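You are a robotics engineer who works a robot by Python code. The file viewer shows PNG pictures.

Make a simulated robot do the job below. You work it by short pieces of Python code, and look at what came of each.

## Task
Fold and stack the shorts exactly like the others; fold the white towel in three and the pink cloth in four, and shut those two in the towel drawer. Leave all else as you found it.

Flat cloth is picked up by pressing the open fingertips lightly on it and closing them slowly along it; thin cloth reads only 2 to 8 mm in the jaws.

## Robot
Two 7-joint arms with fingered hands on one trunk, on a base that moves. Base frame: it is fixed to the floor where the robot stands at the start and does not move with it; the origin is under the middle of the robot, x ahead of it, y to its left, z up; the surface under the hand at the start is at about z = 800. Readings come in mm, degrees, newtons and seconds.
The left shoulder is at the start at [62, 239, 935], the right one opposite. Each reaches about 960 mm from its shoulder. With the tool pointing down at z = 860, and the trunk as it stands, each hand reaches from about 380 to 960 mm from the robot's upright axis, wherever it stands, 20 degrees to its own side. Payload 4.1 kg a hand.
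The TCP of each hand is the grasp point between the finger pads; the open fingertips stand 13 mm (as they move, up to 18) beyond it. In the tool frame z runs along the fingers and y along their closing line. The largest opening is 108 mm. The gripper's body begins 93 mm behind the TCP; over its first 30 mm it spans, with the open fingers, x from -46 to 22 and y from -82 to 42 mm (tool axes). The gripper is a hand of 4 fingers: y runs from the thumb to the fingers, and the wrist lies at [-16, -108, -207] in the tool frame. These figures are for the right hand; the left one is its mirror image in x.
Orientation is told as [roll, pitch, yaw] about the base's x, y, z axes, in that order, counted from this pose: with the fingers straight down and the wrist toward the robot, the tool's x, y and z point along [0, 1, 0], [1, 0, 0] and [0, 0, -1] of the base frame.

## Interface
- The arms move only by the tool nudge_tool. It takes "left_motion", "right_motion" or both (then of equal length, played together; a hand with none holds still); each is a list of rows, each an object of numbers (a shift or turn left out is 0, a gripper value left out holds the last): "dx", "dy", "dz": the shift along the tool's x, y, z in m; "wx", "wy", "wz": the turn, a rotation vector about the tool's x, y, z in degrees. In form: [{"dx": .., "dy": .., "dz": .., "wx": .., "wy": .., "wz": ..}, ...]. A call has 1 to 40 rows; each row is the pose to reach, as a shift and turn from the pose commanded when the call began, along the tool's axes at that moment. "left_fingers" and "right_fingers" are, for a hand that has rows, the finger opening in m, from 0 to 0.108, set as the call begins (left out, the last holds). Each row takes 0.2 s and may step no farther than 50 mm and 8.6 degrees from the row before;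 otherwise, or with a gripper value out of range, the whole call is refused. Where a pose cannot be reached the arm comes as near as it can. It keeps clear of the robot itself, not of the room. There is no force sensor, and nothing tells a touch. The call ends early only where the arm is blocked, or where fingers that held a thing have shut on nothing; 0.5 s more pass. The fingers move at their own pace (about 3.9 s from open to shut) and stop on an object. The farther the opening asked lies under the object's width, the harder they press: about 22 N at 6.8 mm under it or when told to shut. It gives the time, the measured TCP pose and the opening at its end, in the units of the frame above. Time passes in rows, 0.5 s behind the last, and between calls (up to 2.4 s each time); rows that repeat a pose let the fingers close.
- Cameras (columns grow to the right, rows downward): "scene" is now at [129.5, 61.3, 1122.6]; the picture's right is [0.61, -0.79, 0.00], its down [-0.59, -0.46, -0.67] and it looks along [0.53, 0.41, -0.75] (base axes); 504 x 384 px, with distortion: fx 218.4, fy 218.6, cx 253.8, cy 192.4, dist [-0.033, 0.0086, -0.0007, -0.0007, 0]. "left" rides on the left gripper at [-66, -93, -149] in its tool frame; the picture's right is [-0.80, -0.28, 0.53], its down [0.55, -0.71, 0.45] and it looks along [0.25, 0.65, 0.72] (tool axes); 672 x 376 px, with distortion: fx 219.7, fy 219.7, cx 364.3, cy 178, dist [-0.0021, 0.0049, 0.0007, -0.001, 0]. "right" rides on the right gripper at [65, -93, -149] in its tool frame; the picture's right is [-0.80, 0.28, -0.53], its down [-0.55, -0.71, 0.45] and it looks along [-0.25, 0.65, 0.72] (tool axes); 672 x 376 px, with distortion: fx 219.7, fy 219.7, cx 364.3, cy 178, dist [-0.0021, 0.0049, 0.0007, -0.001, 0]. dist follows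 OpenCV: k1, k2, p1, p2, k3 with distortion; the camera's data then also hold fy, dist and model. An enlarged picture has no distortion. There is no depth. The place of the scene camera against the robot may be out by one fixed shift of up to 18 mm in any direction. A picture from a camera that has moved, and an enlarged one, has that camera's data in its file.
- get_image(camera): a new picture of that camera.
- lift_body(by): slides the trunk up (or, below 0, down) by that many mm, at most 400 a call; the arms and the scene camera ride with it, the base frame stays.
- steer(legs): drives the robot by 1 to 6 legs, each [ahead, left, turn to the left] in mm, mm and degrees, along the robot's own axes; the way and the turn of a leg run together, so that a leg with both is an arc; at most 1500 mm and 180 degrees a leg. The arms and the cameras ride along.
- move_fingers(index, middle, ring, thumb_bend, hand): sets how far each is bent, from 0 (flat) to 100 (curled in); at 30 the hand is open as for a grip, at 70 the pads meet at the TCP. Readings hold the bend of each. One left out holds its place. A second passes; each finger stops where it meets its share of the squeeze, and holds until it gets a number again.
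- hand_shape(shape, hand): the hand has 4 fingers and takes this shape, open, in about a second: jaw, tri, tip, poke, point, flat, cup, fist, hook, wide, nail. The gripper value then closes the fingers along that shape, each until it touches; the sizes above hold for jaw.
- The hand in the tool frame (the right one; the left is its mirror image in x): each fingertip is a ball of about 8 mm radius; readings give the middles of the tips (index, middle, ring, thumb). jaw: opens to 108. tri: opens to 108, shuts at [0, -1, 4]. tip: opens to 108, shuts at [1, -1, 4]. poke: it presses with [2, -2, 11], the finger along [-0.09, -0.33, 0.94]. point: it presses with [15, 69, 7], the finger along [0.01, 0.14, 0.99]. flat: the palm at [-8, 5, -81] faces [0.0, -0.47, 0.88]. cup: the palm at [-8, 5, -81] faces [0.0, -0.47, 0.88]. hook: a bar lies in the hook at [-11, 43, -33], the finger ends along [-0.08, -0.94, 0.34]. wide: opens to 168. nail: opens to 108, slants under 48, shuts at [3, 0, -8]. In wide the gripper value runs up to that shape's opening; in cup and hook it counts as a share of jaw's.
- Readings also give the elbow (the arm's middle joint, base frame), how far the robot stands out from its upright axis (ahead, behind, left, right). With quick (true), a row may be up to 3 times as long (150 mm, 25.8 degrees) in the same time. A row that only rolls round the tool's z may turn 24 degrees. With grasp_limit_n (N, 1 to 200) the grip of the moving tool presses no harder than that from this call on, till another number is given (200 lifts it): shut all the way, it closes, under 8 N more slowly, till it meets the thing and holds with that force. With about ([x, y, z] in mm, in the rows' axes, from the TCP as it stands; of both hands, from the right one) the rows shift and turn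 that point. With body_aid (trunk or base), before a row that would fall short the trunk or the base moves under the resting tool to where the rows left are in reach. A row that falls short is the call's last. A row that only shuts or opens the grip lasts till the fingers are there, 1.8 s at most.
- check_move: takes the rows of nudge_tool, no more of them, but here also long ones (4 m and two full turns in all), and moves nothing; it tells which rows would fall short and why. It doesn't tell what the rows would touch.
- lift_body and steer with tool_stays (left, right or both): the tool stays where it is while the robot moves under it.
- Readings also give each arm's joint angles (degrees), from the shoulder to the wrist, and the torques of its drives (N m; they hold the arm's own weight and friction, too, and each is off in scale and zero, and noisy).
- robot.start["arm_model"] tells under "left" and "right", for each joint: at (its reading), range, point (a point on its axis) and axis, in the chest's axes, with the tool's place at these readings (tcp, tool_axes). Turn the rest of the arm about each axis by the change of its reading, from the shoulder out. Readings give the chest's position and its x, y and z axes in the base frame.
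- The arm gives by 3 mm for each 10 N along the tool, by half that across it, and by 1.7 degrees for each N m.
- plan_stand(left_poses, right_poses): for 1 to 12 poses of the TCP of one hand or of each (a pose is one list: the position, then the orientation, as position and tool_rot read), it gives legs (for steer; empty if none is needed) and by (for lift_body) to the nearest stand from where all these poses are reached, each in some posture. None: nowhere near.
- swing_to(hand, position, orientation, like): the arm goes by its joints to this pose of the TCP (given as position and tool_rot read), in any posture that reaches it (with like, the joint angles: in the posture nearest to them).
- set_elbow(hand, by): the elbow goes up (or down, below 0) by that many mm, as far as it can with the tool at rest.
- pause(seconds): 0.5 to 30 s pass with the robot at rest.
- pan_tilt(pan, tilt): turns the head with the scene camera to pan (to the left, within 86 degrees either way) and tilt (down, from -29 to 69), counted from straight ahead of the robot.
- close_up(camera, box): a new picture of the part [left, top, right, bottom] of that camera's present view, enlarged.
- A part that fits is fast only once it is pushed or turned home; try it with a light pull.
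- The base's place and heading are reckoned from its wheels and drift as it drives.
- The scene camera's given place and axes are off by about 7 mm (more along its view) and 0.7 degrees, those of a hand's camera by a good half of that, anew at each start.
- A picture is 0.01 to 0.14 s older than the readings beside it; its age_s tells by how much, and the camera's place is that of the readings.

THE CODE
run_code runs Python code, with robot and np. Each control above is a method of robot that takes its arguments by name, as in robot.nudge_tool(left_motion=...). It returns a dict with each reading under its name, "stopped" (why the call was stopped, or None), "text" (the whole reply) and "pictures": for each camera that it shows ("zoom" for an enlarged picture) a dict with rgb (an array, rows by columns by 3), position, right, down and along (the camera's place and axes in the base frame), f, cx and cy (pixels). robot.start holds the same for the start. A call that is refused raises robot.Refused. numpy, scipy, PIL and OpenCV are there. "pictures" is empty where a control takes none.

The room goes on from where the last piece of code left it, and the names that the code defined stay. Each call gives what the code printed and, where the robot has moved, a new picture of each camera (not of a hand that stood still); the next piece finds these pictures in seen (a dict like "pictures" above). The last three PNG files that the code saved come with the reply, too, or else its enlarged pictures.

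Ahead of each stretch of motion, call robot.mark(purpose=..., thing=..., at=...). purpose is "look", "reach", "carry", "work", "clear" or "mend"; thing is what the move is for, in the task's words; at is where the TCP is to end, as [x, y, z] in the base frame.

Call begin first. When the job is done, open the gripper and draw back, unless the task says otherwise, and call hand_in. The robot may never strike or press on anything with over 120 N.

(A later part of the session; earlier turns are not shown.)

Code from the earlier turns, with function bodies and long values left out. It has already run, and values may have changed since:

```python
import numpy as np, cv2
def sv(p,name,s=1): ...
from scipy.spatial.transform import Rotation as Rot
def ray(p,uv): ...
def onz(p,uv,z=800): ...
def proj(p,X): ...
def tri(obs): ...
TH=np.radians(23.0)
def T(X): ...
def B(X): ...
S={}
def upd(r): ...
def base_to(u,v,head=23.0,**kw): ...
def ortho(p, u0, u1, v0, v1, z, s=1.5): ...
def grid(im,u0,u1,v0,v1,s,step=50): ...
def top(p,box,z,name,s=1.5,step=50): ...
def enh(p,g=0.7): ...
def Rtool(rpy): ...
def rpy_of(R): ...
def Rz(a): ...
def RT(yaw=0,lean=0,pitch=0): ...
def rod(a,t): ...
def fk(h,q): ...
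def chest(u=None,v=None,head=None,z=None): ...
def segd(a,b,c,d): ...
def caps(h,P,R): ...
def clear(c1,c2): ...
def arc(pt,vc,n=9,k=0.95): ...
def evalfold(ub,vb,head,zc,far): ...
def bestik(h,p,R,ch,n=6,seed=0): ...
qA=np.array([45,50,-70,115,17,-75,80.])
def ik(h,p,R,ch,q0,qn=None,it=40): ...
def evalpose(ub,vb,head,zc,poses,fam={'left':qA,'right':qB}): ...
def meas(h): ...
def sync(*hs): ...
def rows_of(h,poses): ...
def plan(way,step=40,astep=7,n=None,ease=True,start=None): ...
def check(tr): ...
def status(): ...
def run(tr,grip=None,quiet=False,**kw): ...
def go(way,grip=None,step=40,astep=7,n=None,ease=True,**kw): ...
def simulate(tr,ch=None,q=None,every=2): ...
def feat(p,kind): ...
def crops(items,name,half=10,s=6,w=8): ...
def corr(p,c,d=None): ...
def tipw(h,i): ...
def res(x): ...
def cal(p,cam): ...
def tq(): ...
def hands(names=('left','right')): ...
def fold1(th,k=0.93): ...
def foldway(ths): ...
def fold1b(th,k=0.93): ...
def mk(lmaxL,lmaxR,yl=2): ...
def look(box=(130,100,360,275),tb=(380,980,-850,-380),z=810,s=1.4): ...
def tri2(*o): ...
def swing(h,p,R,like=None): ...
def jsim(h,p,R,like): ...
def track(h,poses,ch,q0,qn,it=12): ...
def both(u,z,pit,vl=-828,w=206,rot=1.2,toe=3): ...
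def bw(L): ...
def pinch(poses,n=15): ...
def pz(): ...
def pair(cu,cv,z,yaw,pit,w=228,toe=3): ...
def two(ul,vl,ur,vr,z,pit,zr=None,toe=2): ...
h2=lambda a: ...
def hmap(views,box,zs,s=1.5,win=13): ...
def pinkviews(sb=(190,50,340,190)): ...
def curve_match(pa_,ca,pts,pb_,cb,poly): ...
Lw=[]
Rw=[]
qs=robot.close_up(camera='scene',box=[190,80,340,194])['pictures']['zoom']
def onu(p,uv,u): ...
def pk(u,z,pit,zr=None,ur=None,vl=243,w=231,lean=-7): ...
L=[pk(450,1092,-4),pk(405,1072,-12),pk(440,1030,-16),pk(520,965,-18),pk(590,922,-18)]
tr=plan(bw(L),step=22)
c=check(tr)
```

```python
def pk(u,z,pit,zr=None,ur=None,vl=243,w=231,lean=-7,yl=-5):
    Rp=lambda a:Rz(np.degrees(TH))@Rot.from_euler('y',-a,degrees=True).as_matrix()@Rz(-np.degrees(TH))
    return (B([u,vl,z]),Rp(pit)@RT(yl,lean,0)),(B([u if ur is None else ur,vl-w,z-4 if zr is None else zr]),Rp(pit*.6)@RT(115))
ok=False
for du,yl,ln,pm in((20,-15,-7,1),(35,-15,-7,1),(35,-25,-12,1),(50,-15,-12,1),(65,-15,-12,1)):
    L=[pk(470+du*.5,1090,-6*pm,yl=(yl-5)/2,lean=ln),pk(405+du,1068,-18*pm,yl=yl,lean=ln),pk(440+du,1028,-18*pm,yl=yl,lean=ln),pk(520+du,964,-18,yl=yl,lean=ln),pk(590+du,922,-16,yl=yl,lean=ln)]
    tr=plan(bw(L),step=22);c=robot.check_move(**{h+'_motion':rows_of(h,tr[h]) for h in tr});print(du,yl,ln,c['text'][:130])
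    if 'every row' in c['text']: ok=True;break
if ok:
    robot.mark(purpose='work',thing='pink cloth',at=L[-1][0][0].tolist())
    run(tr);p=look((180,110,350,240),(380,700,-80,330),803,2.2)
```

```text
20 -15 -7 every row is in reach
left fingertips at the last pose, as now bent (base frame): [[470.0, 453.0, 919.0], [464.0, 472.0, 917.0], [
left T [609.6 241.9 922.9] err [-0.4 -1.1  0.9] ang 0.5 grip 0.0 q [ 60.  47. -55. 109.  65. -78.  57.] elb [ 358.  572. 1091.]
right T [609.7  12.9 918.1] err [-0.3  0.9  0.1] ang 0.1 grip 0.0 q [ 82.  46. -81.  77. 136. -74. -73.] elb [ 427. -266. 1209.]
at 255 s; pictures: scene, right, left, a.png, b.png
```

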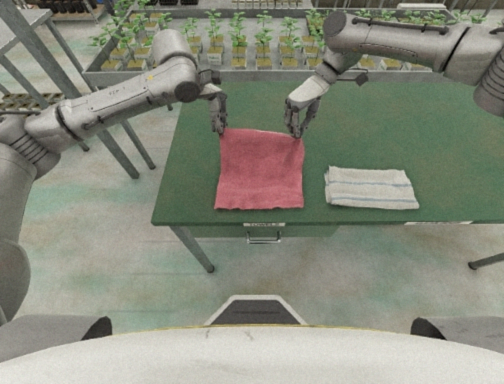

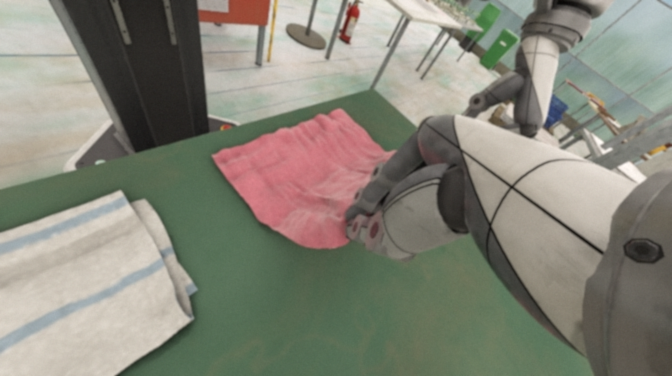

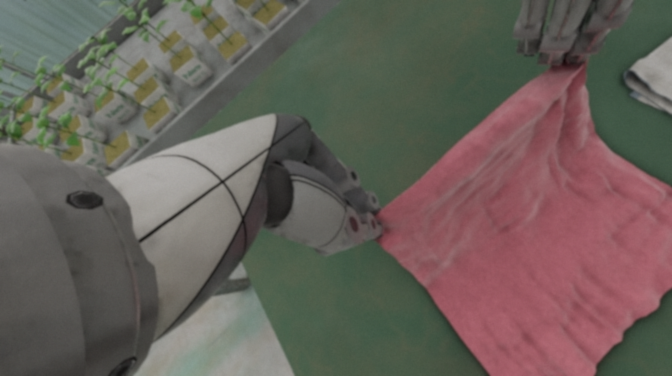

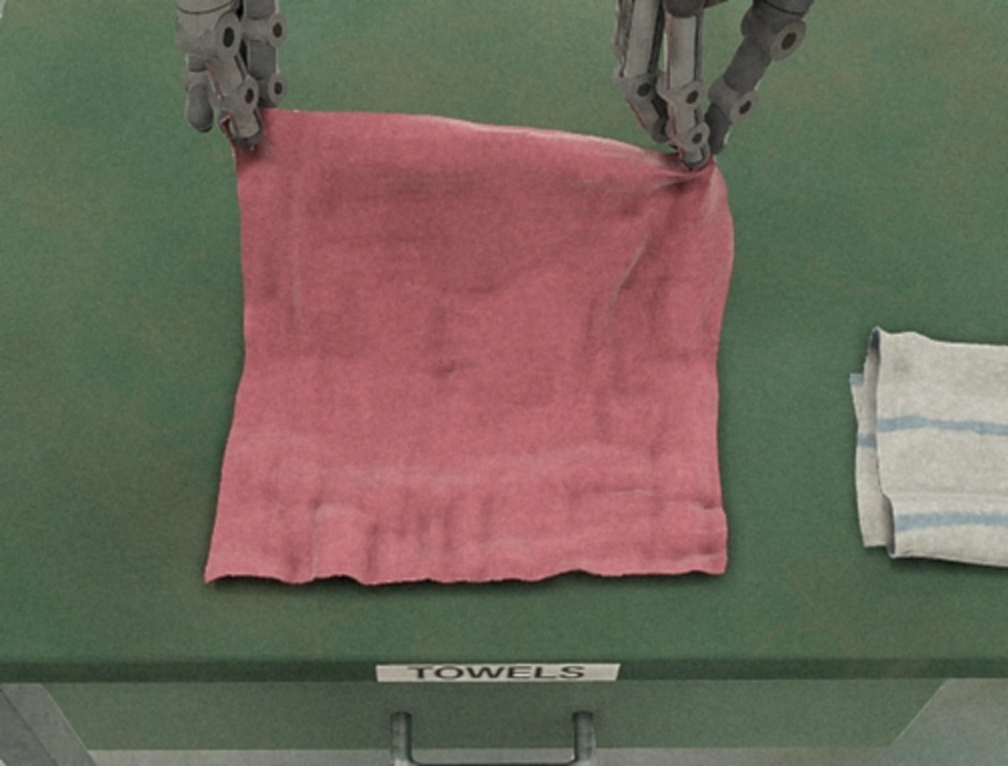

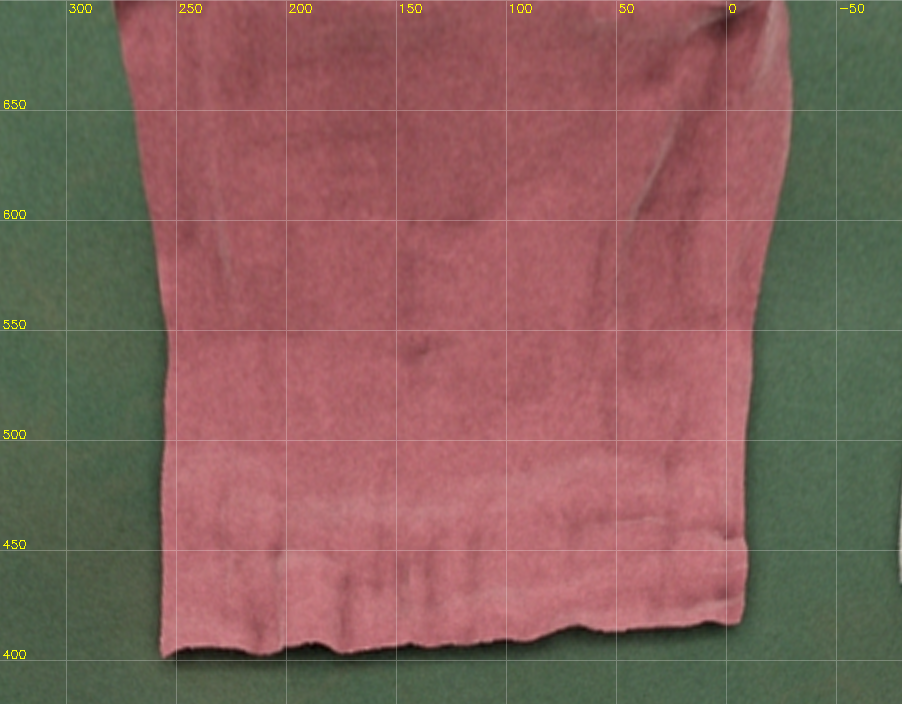

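```python
import inspect
status()
```

```text
left T [609.6 241.9 922.9] err [-0.4 -1.1  0.9] ang 0.5 grip 0.0 q [ 60.  47. -55. 109.  65. -78.  57.] elb [ 358.  572. 1091.]
right T [609.7  12.9 918.1] err [-0.3  0.9  0.1] ang 0.1 grip 0.0 q [ 82.  46. -81.  77. 136. -74. -73.] elb [ 427. -266. 1209.]
at 255 s; pictures: none, as the robot has not moved
```

```python
pinkviews()
p=robot.get_image(camera='scene')['pictures']['scene']; sv(p,'c.png',2)
```

```text
at 255 s; pictures: a.png, b.png, c.png
```

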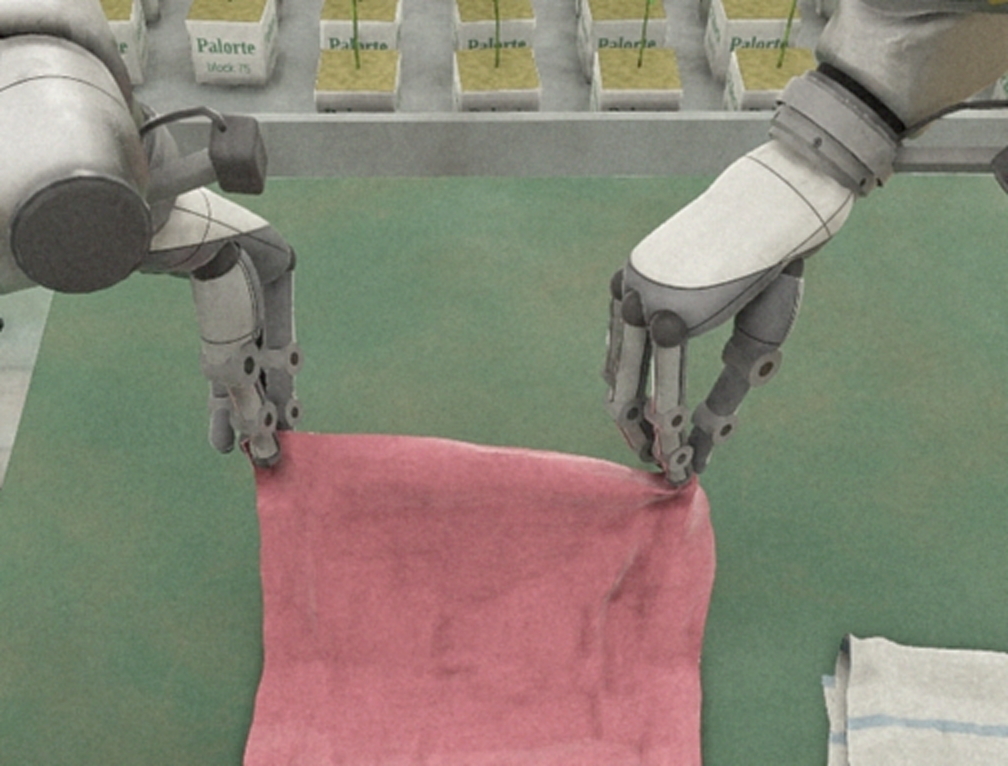

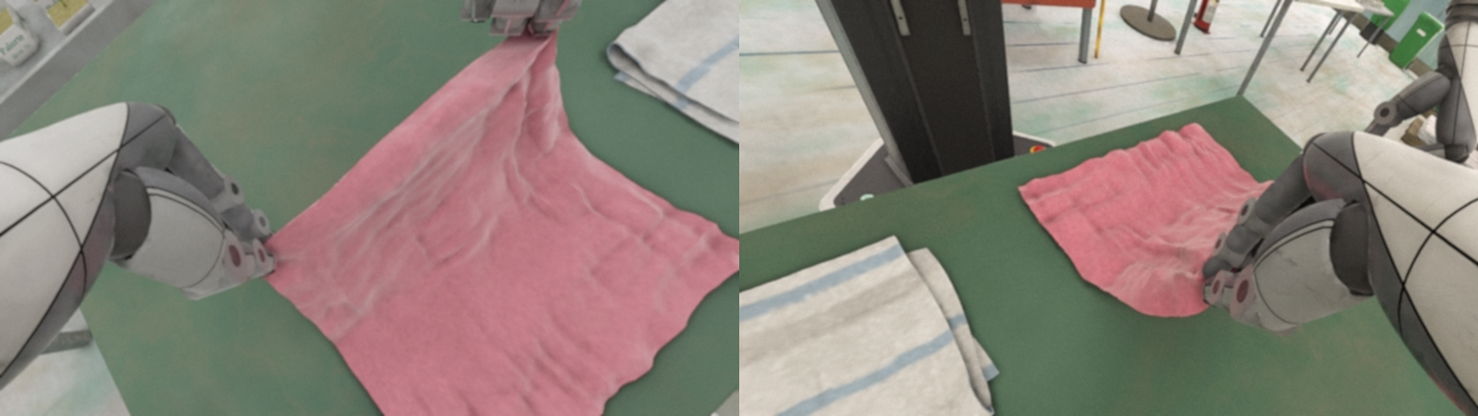

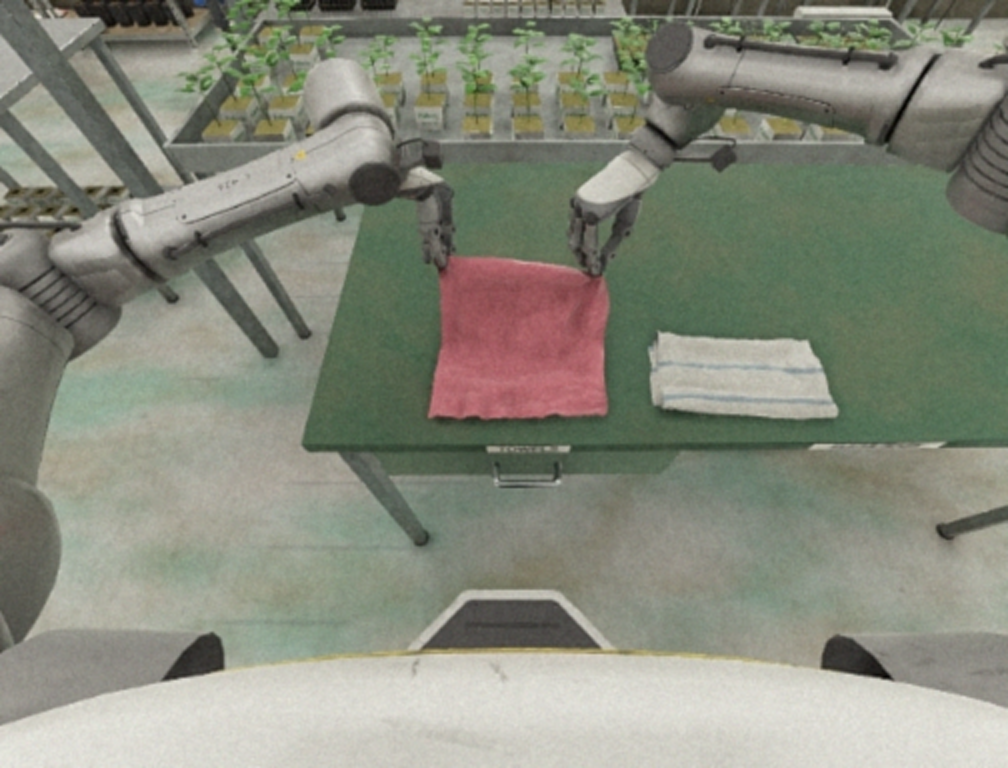

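```python
def pk2(ul,vl,ur,vr,z,pit,zr=None,pr=None,yl=-15,lean=-7,yr=115):
    Rp=lambda a:Rz(np.degrees(TH))@Rot.from_euler('y',-a,degrees=True).as_matrix()@Rz(-np.degrees(TH))
    return (B([ul,vl,z]),Rp(pit)@RT(yl,lean,0)),(B([ur,vr,z-4 if zr is None else zr]),Rp(pit*.6 if pr is None else pr)@RT(yr))
L=[pk2(570,243,574,12,922,-6),pk2(530,243,541,12,918,6,zr=912),pk2(485,243,503,13,889,20,zr=884),pk2(450,243,472,13,856,32,zr=853),pk2(417,243,441,14,826,42,zr=826)]
tr=plan(bw(L),step=25,astep=5);print(len(tr['left']));c=check(tr)
```

```text
14
check: every row is in reach
left fingertips at the last pose, as now bent (base frame): [[296.0, 379.0, 823.0], [290.0, 398.0, 825.0], [285.0, 414.0, 828.0], [286.0, 386.0, 820.0]]
right fingertips at the last pose, as now bent (base frame): [[394.0, 186.0, 818.0], [406.0, 197.0, 825.0], [417.0, 206.0, 836.0], [404.0, 182.0, 823.0]]
at 255 s; pictures: scene
```

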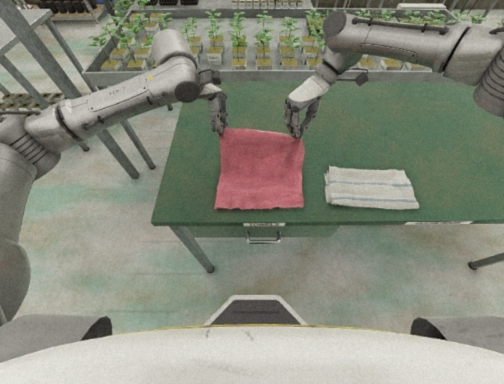

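```python
robot.mark(purpose='work',thing='pink cloth',at=[float(a) for a in L[3][0][0]])
go(bw(L[:4]),step=25,astep=5)
pinkviews((190,110,340,240))
p=robot.close_up(camera='scene',box=[190,110,340,240])['pictures']['zoom'];top(cal(p,'scene'),(370,640,-60,310),803,'c.png',2.4)
```

```text
left T [450.4 242.6 856.1] err [ 0.4 -0.4  0.1] ang 0.3 grip 0.0 q [ 19.  49. -69. 136. -31. -67.  75.] elb [158. 626. 934.]
right T [471.1  14.4 853.8] err [-0.9  1.4  0.8] ang 0.3 grip 0.0 q [  82.   64. -105.  133.   68.  -29.  -28.] elb [ 362. -367. 1232.]
at 258 s; pictures: scene, right, left, a.png, b.png, c.png
```

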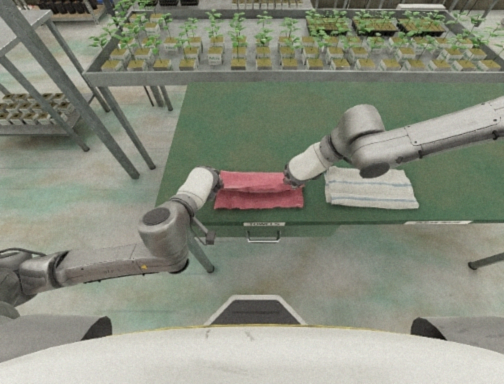

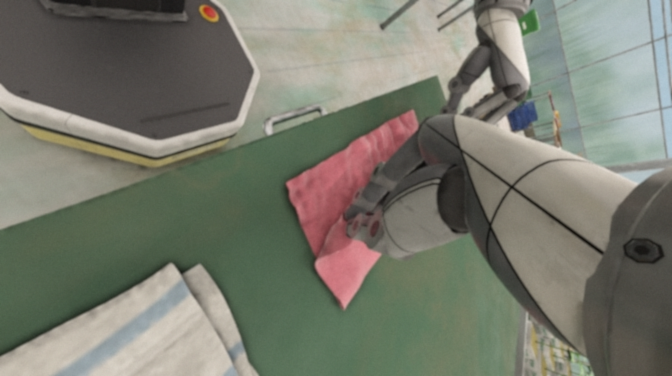

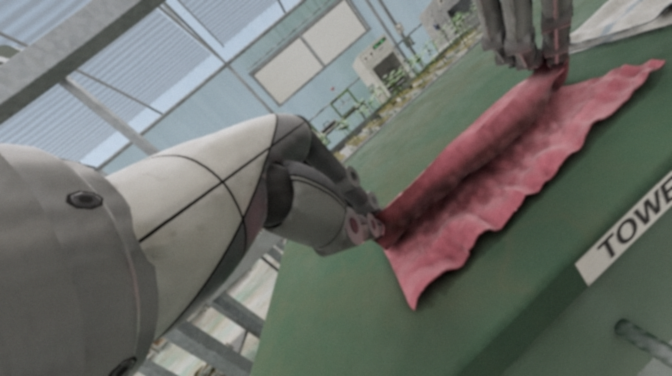

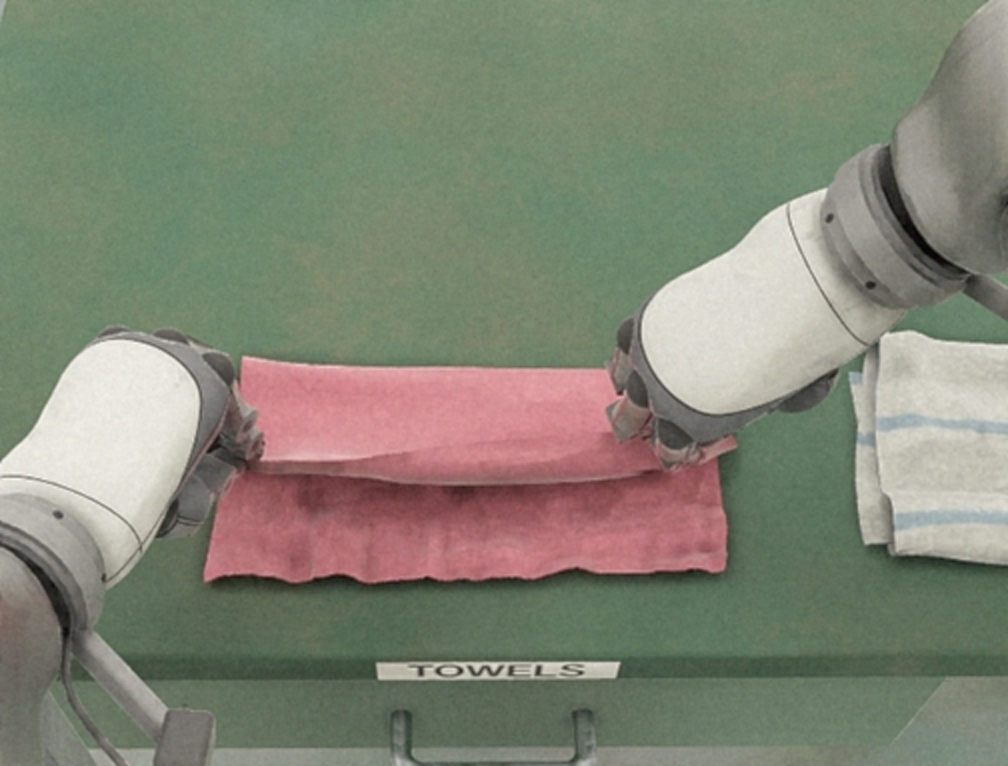

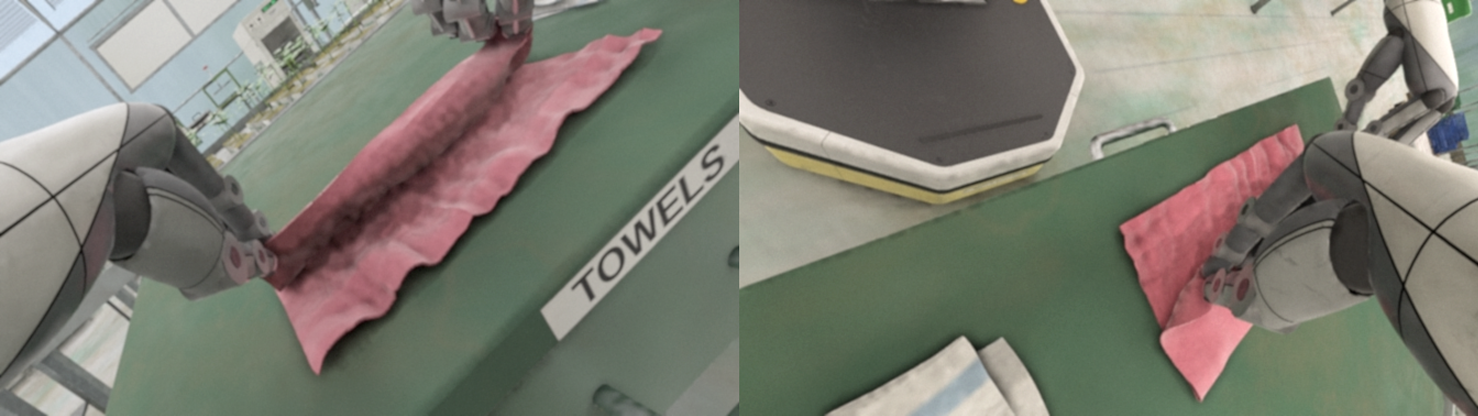

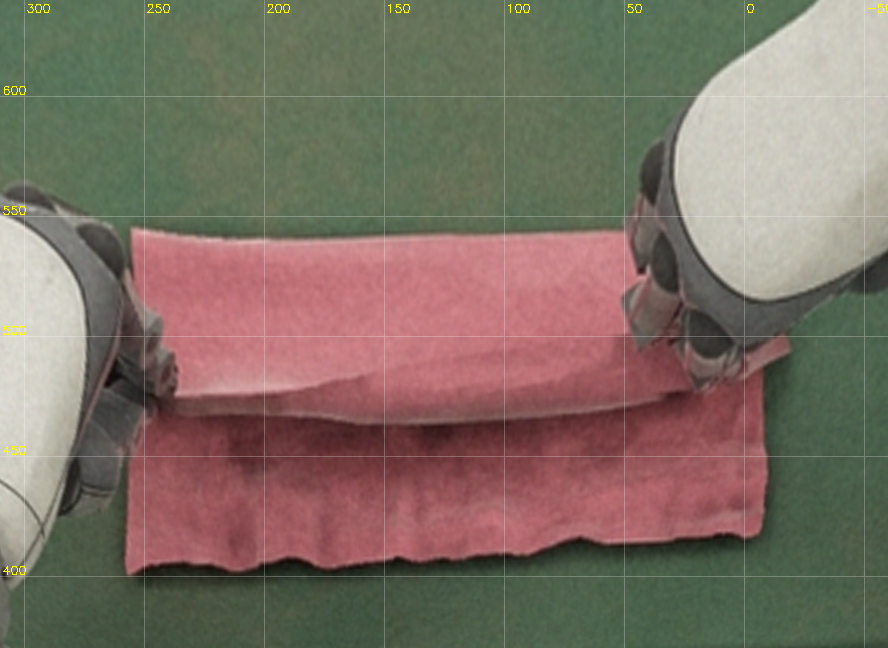

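```python
L2=[pk2(432,244,457,13,840,38,zr=839),pk2(416,244,442,12,824,44,zr=825)]
robot.mark(purpose='work',thing='pink cloth',at=[float(a) for a in L2[-1][0][0]])
go(bw(L2),step=20,astep=5)
def pv(box=(190,120,340,240),tb=(370,600,-60,310)):
    pinkviews(box)
    p=robot.close_up(camera='scene',box=list(box))['pictures']['zoom'];top(cal(p,'scene'),tb,805,'c.png',2.6)
pv()
```

```text
left T [416.6 243.4 824.6] err [ 0.6 -0.6  0.6] ang 0.4 grip 0.0 q [  9.  48. -71. 128. -59. -59.  86.] elb [ 96. 624. 912.]
right T [441.   13.5 825.8] err [-1.   1.5  0.8] ang 0.3 grip 0.0 q [  68.   65. -101.  138.   41.  -35.  -15.] elb [ 341. -389. 1168.]
at 259 s; pictures: scene, right, left, a.png, b.png, c.png
```

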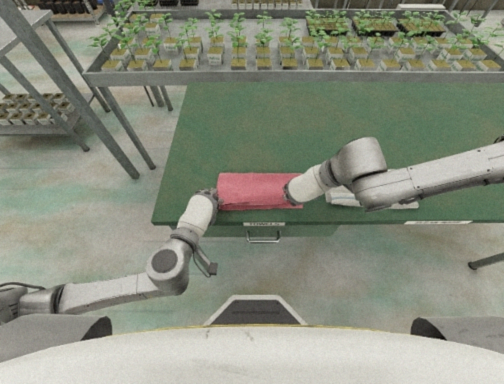

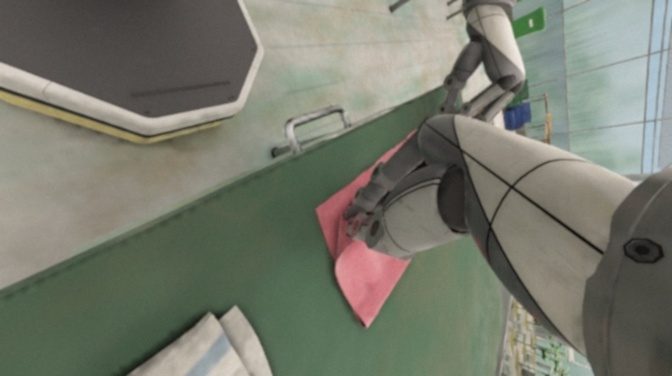

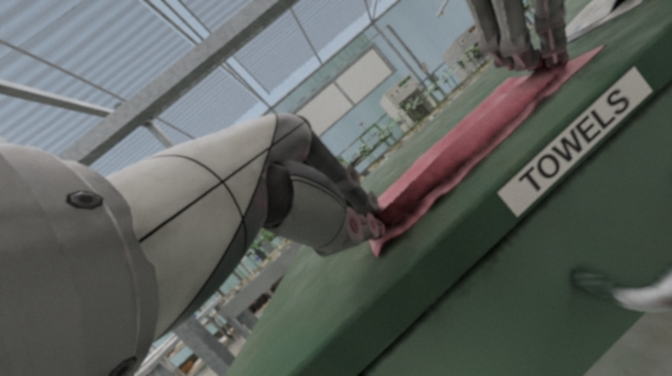

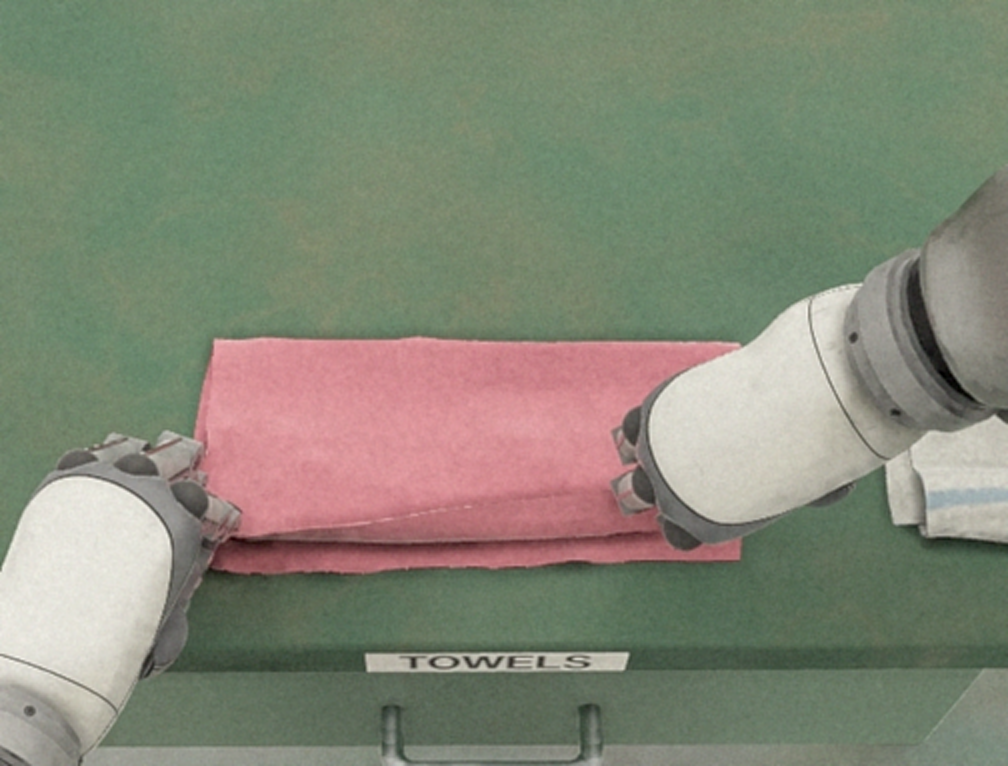

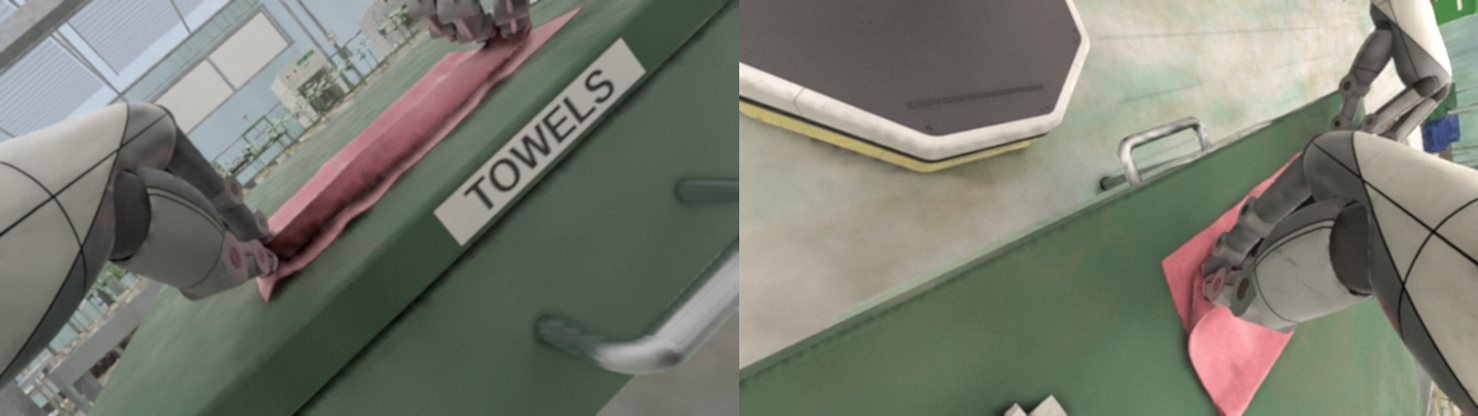

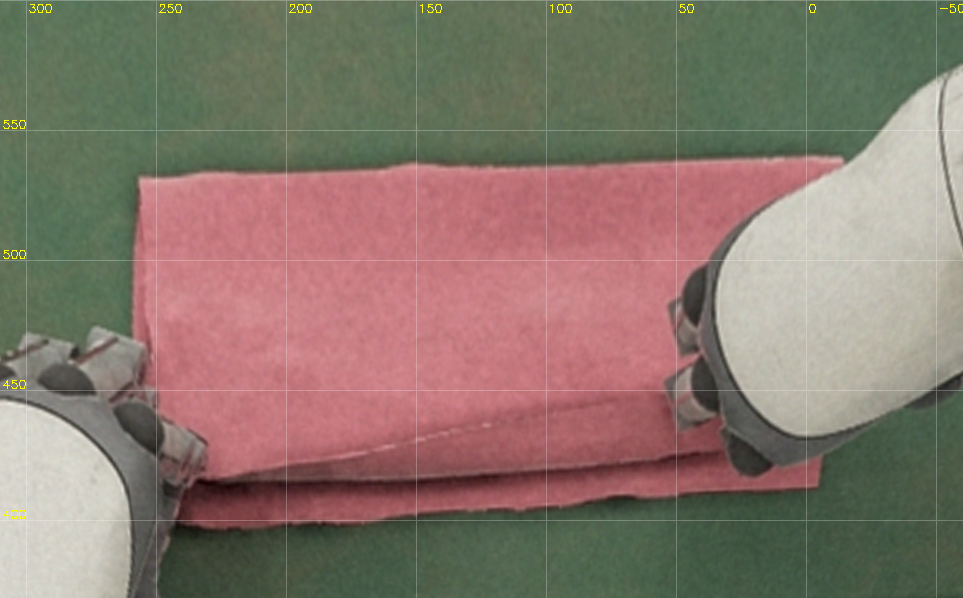

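```python
robot.mark(purpose='clear',thing='pink cloth',at=[float(a) for a in B([395,262,865])])
a=pk2(414,245,441,12,828,44,zr=830)
run({'left':[a[0]]*6,'right':[a[1]]*6},{'left':32,'right':36},quiet=True)
go(bw([pk2(398,252,438,10,836,42,zr=845,pr=20),pk2(392,262,445,0,875,25,zr=890,pr=8,yr=100)]),step=25,astep=6)
pv()
```

```text
left T [391.6 258.7 861.3] err [ -0.4  -3.3 -13.7] ang 5.1 grip 34.2 q [ 12.  53. -71. 144. -36. -70.  74.] elb [115. 644. 937.]
right T [444.2   2.  886. ] err [-0.8  2.  -4. ] ang 1.9 grip 35.7 q [  83.   70. -102.  137.   77.  -28.  -18.] elb [ 338. -389. 1250.]
at 263 s; pictures: scene, right, left, a.png, b.png, c.png
```

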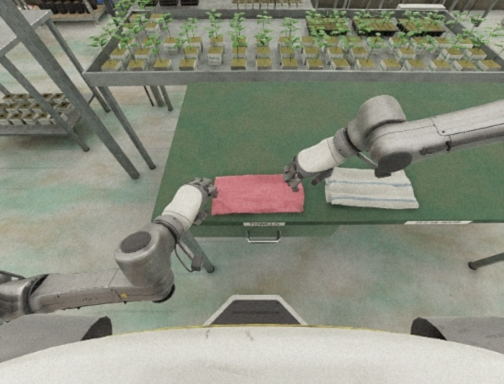

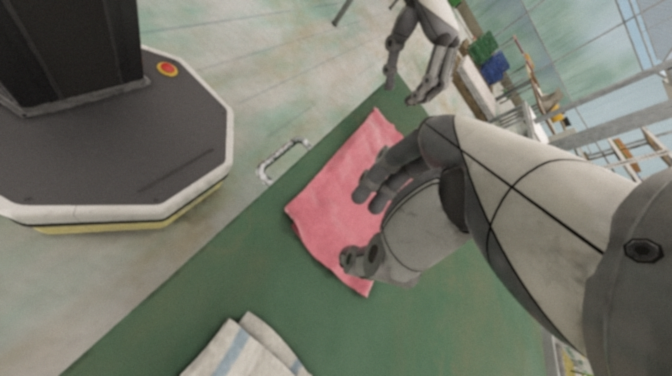

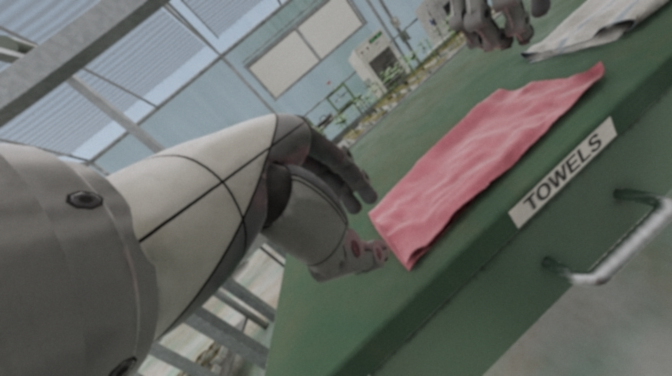

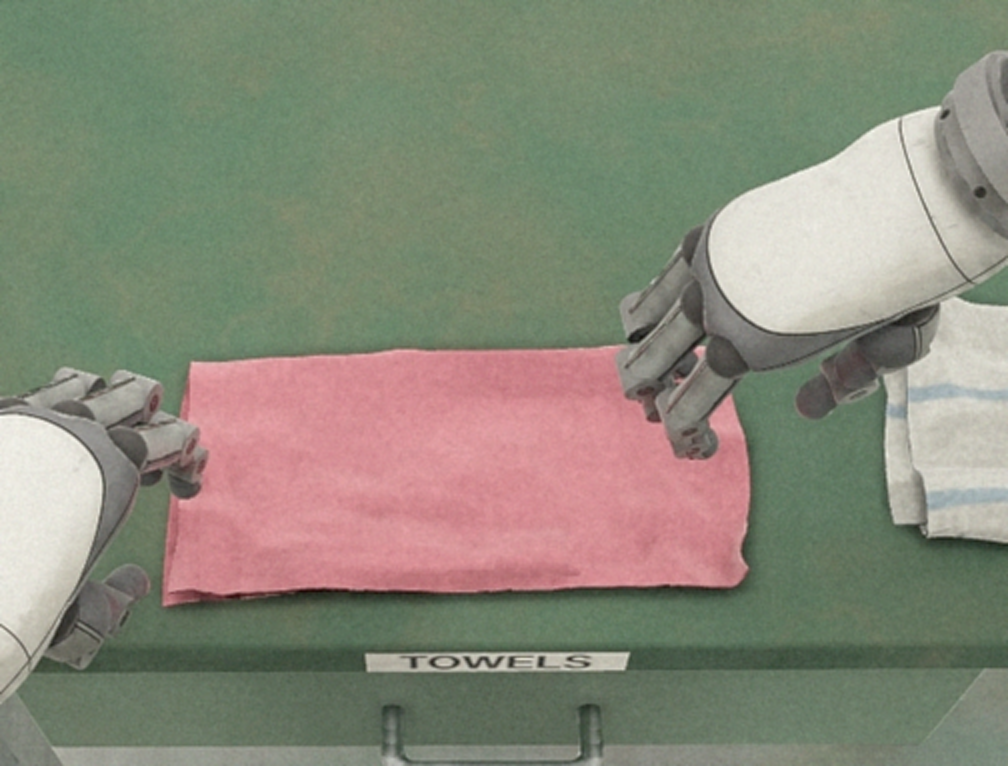

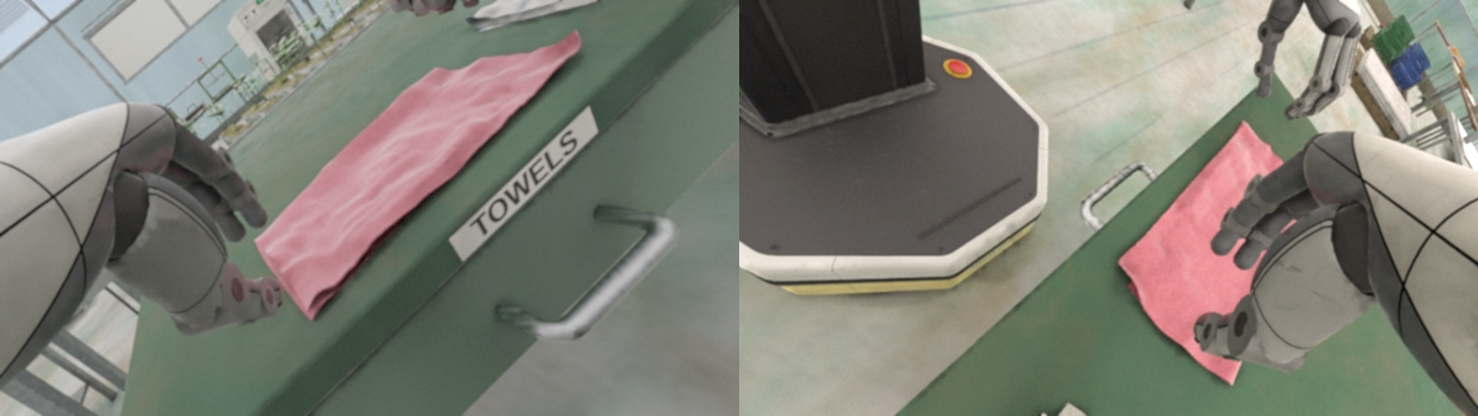

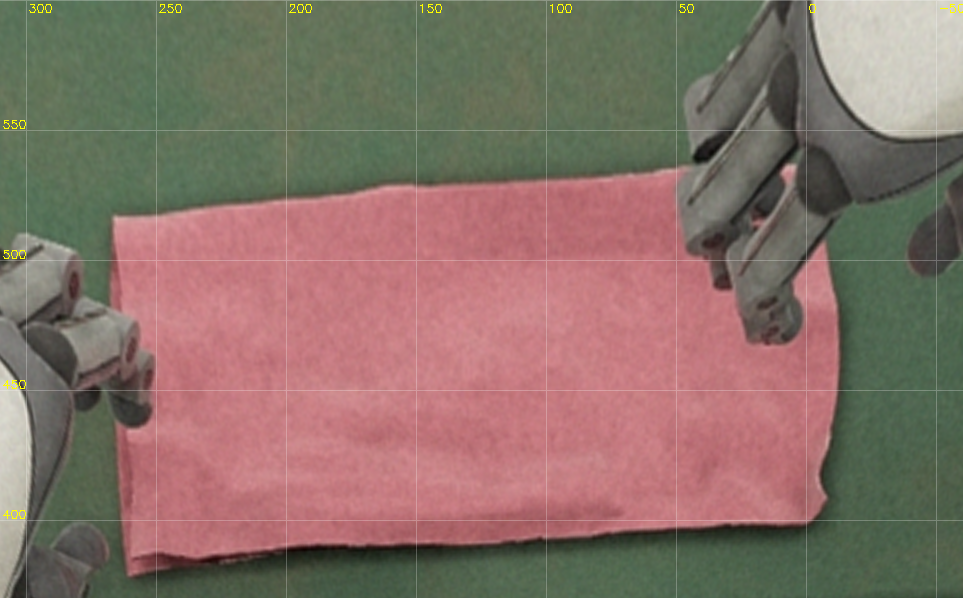

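```python
sync()
ps=robot.close_up(camera='scene',box=[222,205,306,269])['pictures']['zoom']
pl=robot.close_up(camera='left',box=[500,130,672,310])['pictures']['zoom']
pr=robot.close_up(camera='right',box=[230,110,350,210])['pictures']['zoom']
sv(enh(ps,1),'a.png',2);sv(enh(pl,.8),'b.png',2);sv(pr,'c.png',2)
print(ps['rgb'].shape,pl['rgb'].shape,pr['rgb'].shape)
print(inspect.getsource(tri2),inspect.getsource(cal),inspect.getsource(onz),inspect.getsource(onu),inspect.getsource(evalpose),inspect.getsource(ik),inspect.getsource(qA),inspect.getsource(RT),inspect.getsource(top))
print({k:v for k,v in S.items() if k not in('pictures','text')})
```

```text
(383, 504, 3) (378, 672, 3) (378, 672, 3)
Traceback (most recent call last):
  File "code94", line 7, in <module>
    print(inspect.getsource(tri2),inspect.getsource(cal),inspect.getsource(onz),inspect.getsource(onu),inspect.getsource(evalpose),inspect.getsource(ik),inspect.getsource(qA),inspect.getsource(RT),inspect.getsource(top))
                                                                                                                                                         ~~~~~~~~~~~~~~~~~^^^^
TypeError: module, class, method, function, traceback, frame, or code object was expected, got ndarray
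at 263 s; pictures: a.png, b.png, c.png
```

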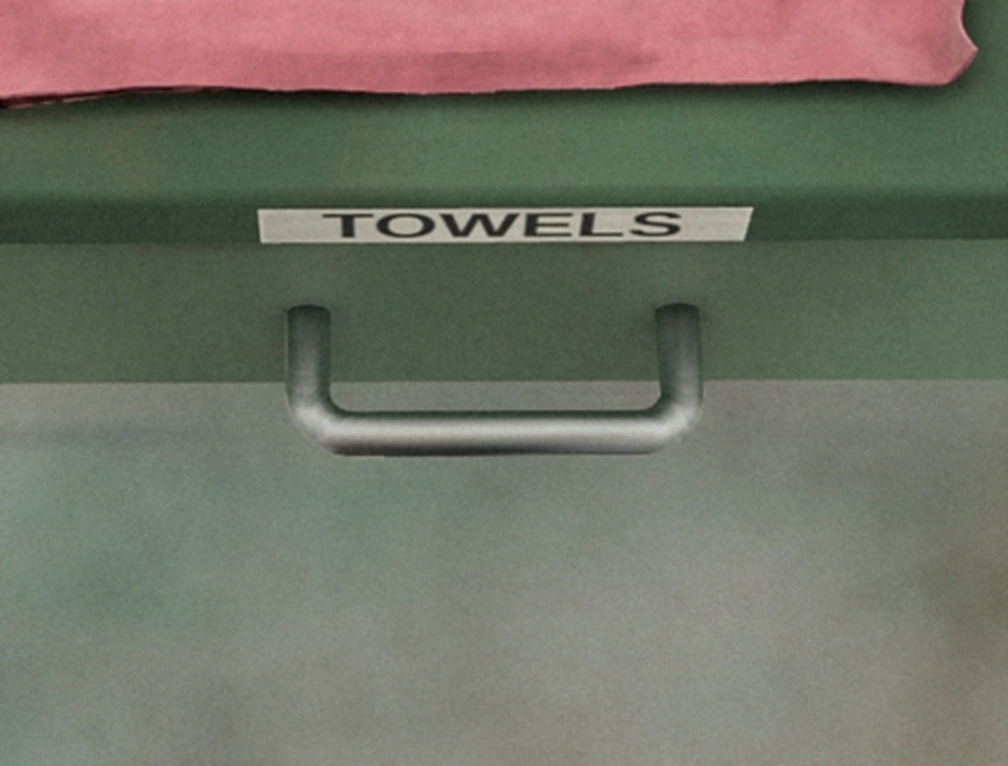

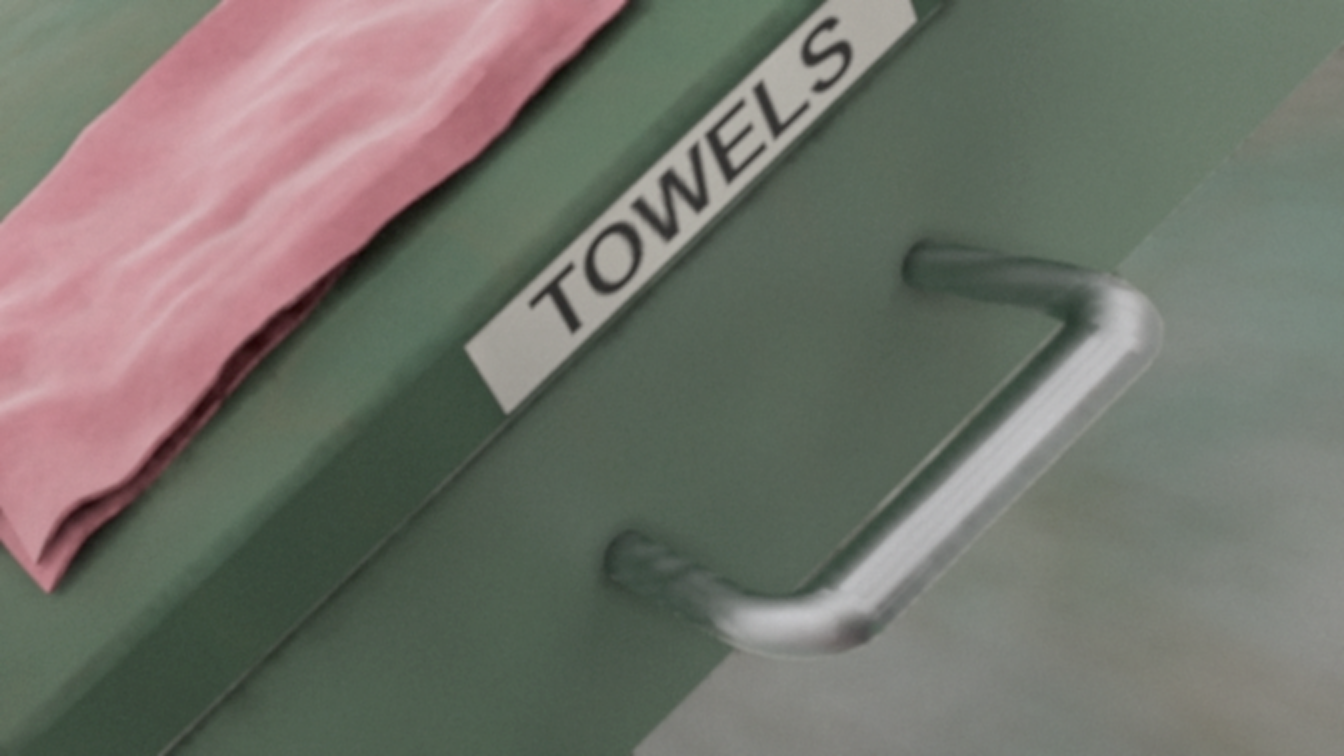

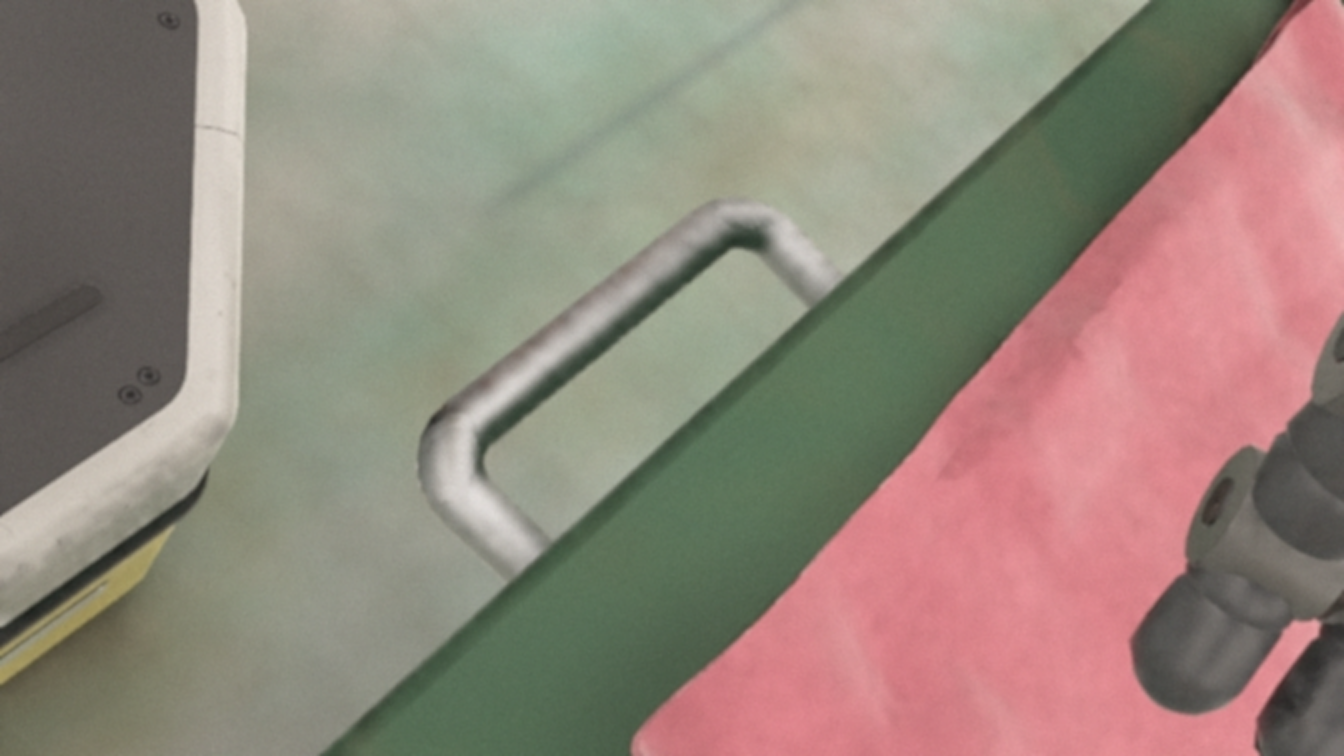

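```python
H=lambda x,y:(x/2,y/2)
print('post L');tri2((ps,'scene',H(309,316)),(pl,'left',H(628,558)))
print('post R');tri2((ps,'scene',H(678,314)),(pl,'left',H(921,265)))
print('bar L');tri2((ps,'scene',H(340,433)),(pl,'left',H(845,612)),(pr,'right',H(728,222)))
print('bar R');tri2((ps,'scene',H(655,432)),(pl,'left',H(1112,335)),(pr,'right',H(458,428)))
print('label');tri2((ps,'scene',H(258,210)),(pl,'left',H(466,347)));tri2((ps,'scene',H(260,242)),(pl,'left',H(507,413)));tri2((ps,'scene',H(745,240)),(pl,'left',H(916,20)))
p=robot.close_up(camera='scene',box=[150,190,380,270])['pictures']['zoom'];sv(enh(p,.8),'a.png',2);pw=p
```

```text
post L
[369.9 157.4 710.5] [0. 0.]
post R
[374.4  57.3 711.2] [0.1 0.1]
bar L
[339.  146.5 711. ] [1.9 2.9 3.9]
bar R
[342.4  64.3 710.5] [1.4 1.1 2.4]
label
[362.3 167.2 796.7] [0.5 0.5]
[362.3 167.4 777.3] [0.3 0.3]
[367.8  47.  777. ] [0.3 0.3]
at 263 s; pictures: a.png
```

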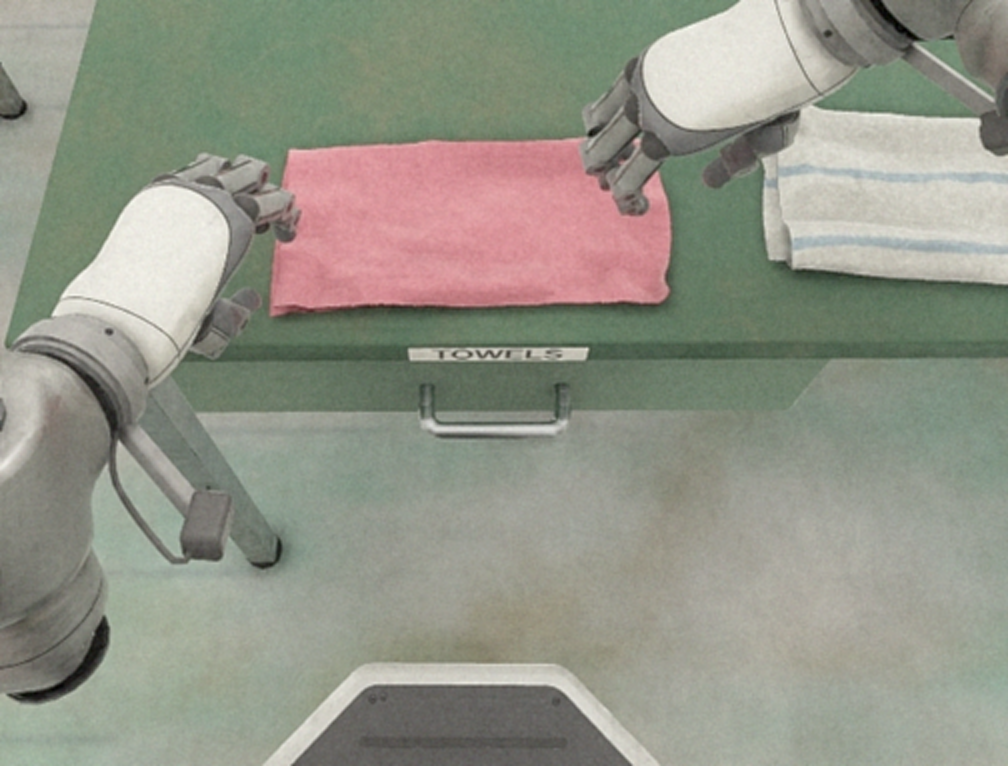

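```python
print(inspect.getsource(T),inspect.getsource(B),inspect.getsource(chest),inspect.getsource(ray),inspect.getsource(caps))
z=robot.close_up(camera='right',box=[40,20,400,320])['pictures']['zoom']
pR,RR=meas('right')
pp,Rold=pk2(610,243,609.7,12.9,922,-16,zr=918)[1]
old=dict(z);old['position']=pp+Rold@RR.T@(np.array(z['position'])-pR)
for k in('right','down','along'): old[k]=Rold@RR.T@np.array(z[k])
for q in [(1083,60),(1098,57),(1150,35),(1020,8),(1210,30),(900,150),(760,50)]:
    print(q,T(onz(old,[((q[0]-739)/1.1,q[1]/1.1)],0)).round())
print('label edge',T(onu(cal(pw,'scene'),[H(790,409),H(826,362),H(200,411)],378)))
```

```text
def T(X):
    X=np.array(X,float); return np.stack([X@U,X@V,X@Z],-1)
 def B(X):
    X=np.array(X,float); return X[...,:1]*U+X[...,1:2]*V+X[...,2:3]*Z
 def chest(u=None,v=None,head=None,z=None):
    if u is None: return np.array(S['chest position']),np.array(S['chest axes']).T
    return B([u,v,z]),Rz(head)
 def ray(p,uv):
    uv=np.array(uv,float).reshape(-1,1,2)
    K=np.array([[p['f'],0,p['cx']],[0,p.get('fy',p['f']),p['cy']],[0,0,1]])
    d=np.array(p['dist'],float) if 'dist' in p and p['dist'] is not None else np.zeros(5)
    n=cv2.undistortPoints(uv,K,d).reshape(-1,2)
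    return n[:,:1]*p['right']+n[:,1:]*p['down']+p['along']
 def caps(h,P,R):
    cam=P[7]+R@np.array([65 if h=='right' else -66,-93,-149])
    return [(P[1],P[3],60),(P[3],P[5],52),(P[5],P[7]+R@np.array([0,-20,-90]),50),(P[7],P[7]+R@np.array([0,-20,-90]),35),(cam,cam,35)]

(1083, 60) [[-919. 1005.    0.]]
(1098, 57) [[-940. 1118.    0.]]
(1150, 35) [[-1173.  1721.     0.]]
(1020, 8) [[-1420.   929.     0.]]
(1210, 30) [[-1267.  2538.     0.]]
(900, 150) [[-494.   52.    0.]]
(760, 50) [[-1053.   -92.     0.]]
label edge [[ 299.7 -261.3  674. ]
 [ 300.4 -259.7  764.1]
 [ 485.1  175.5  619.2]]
at 263 s; pictures: 383_zoom.png
```

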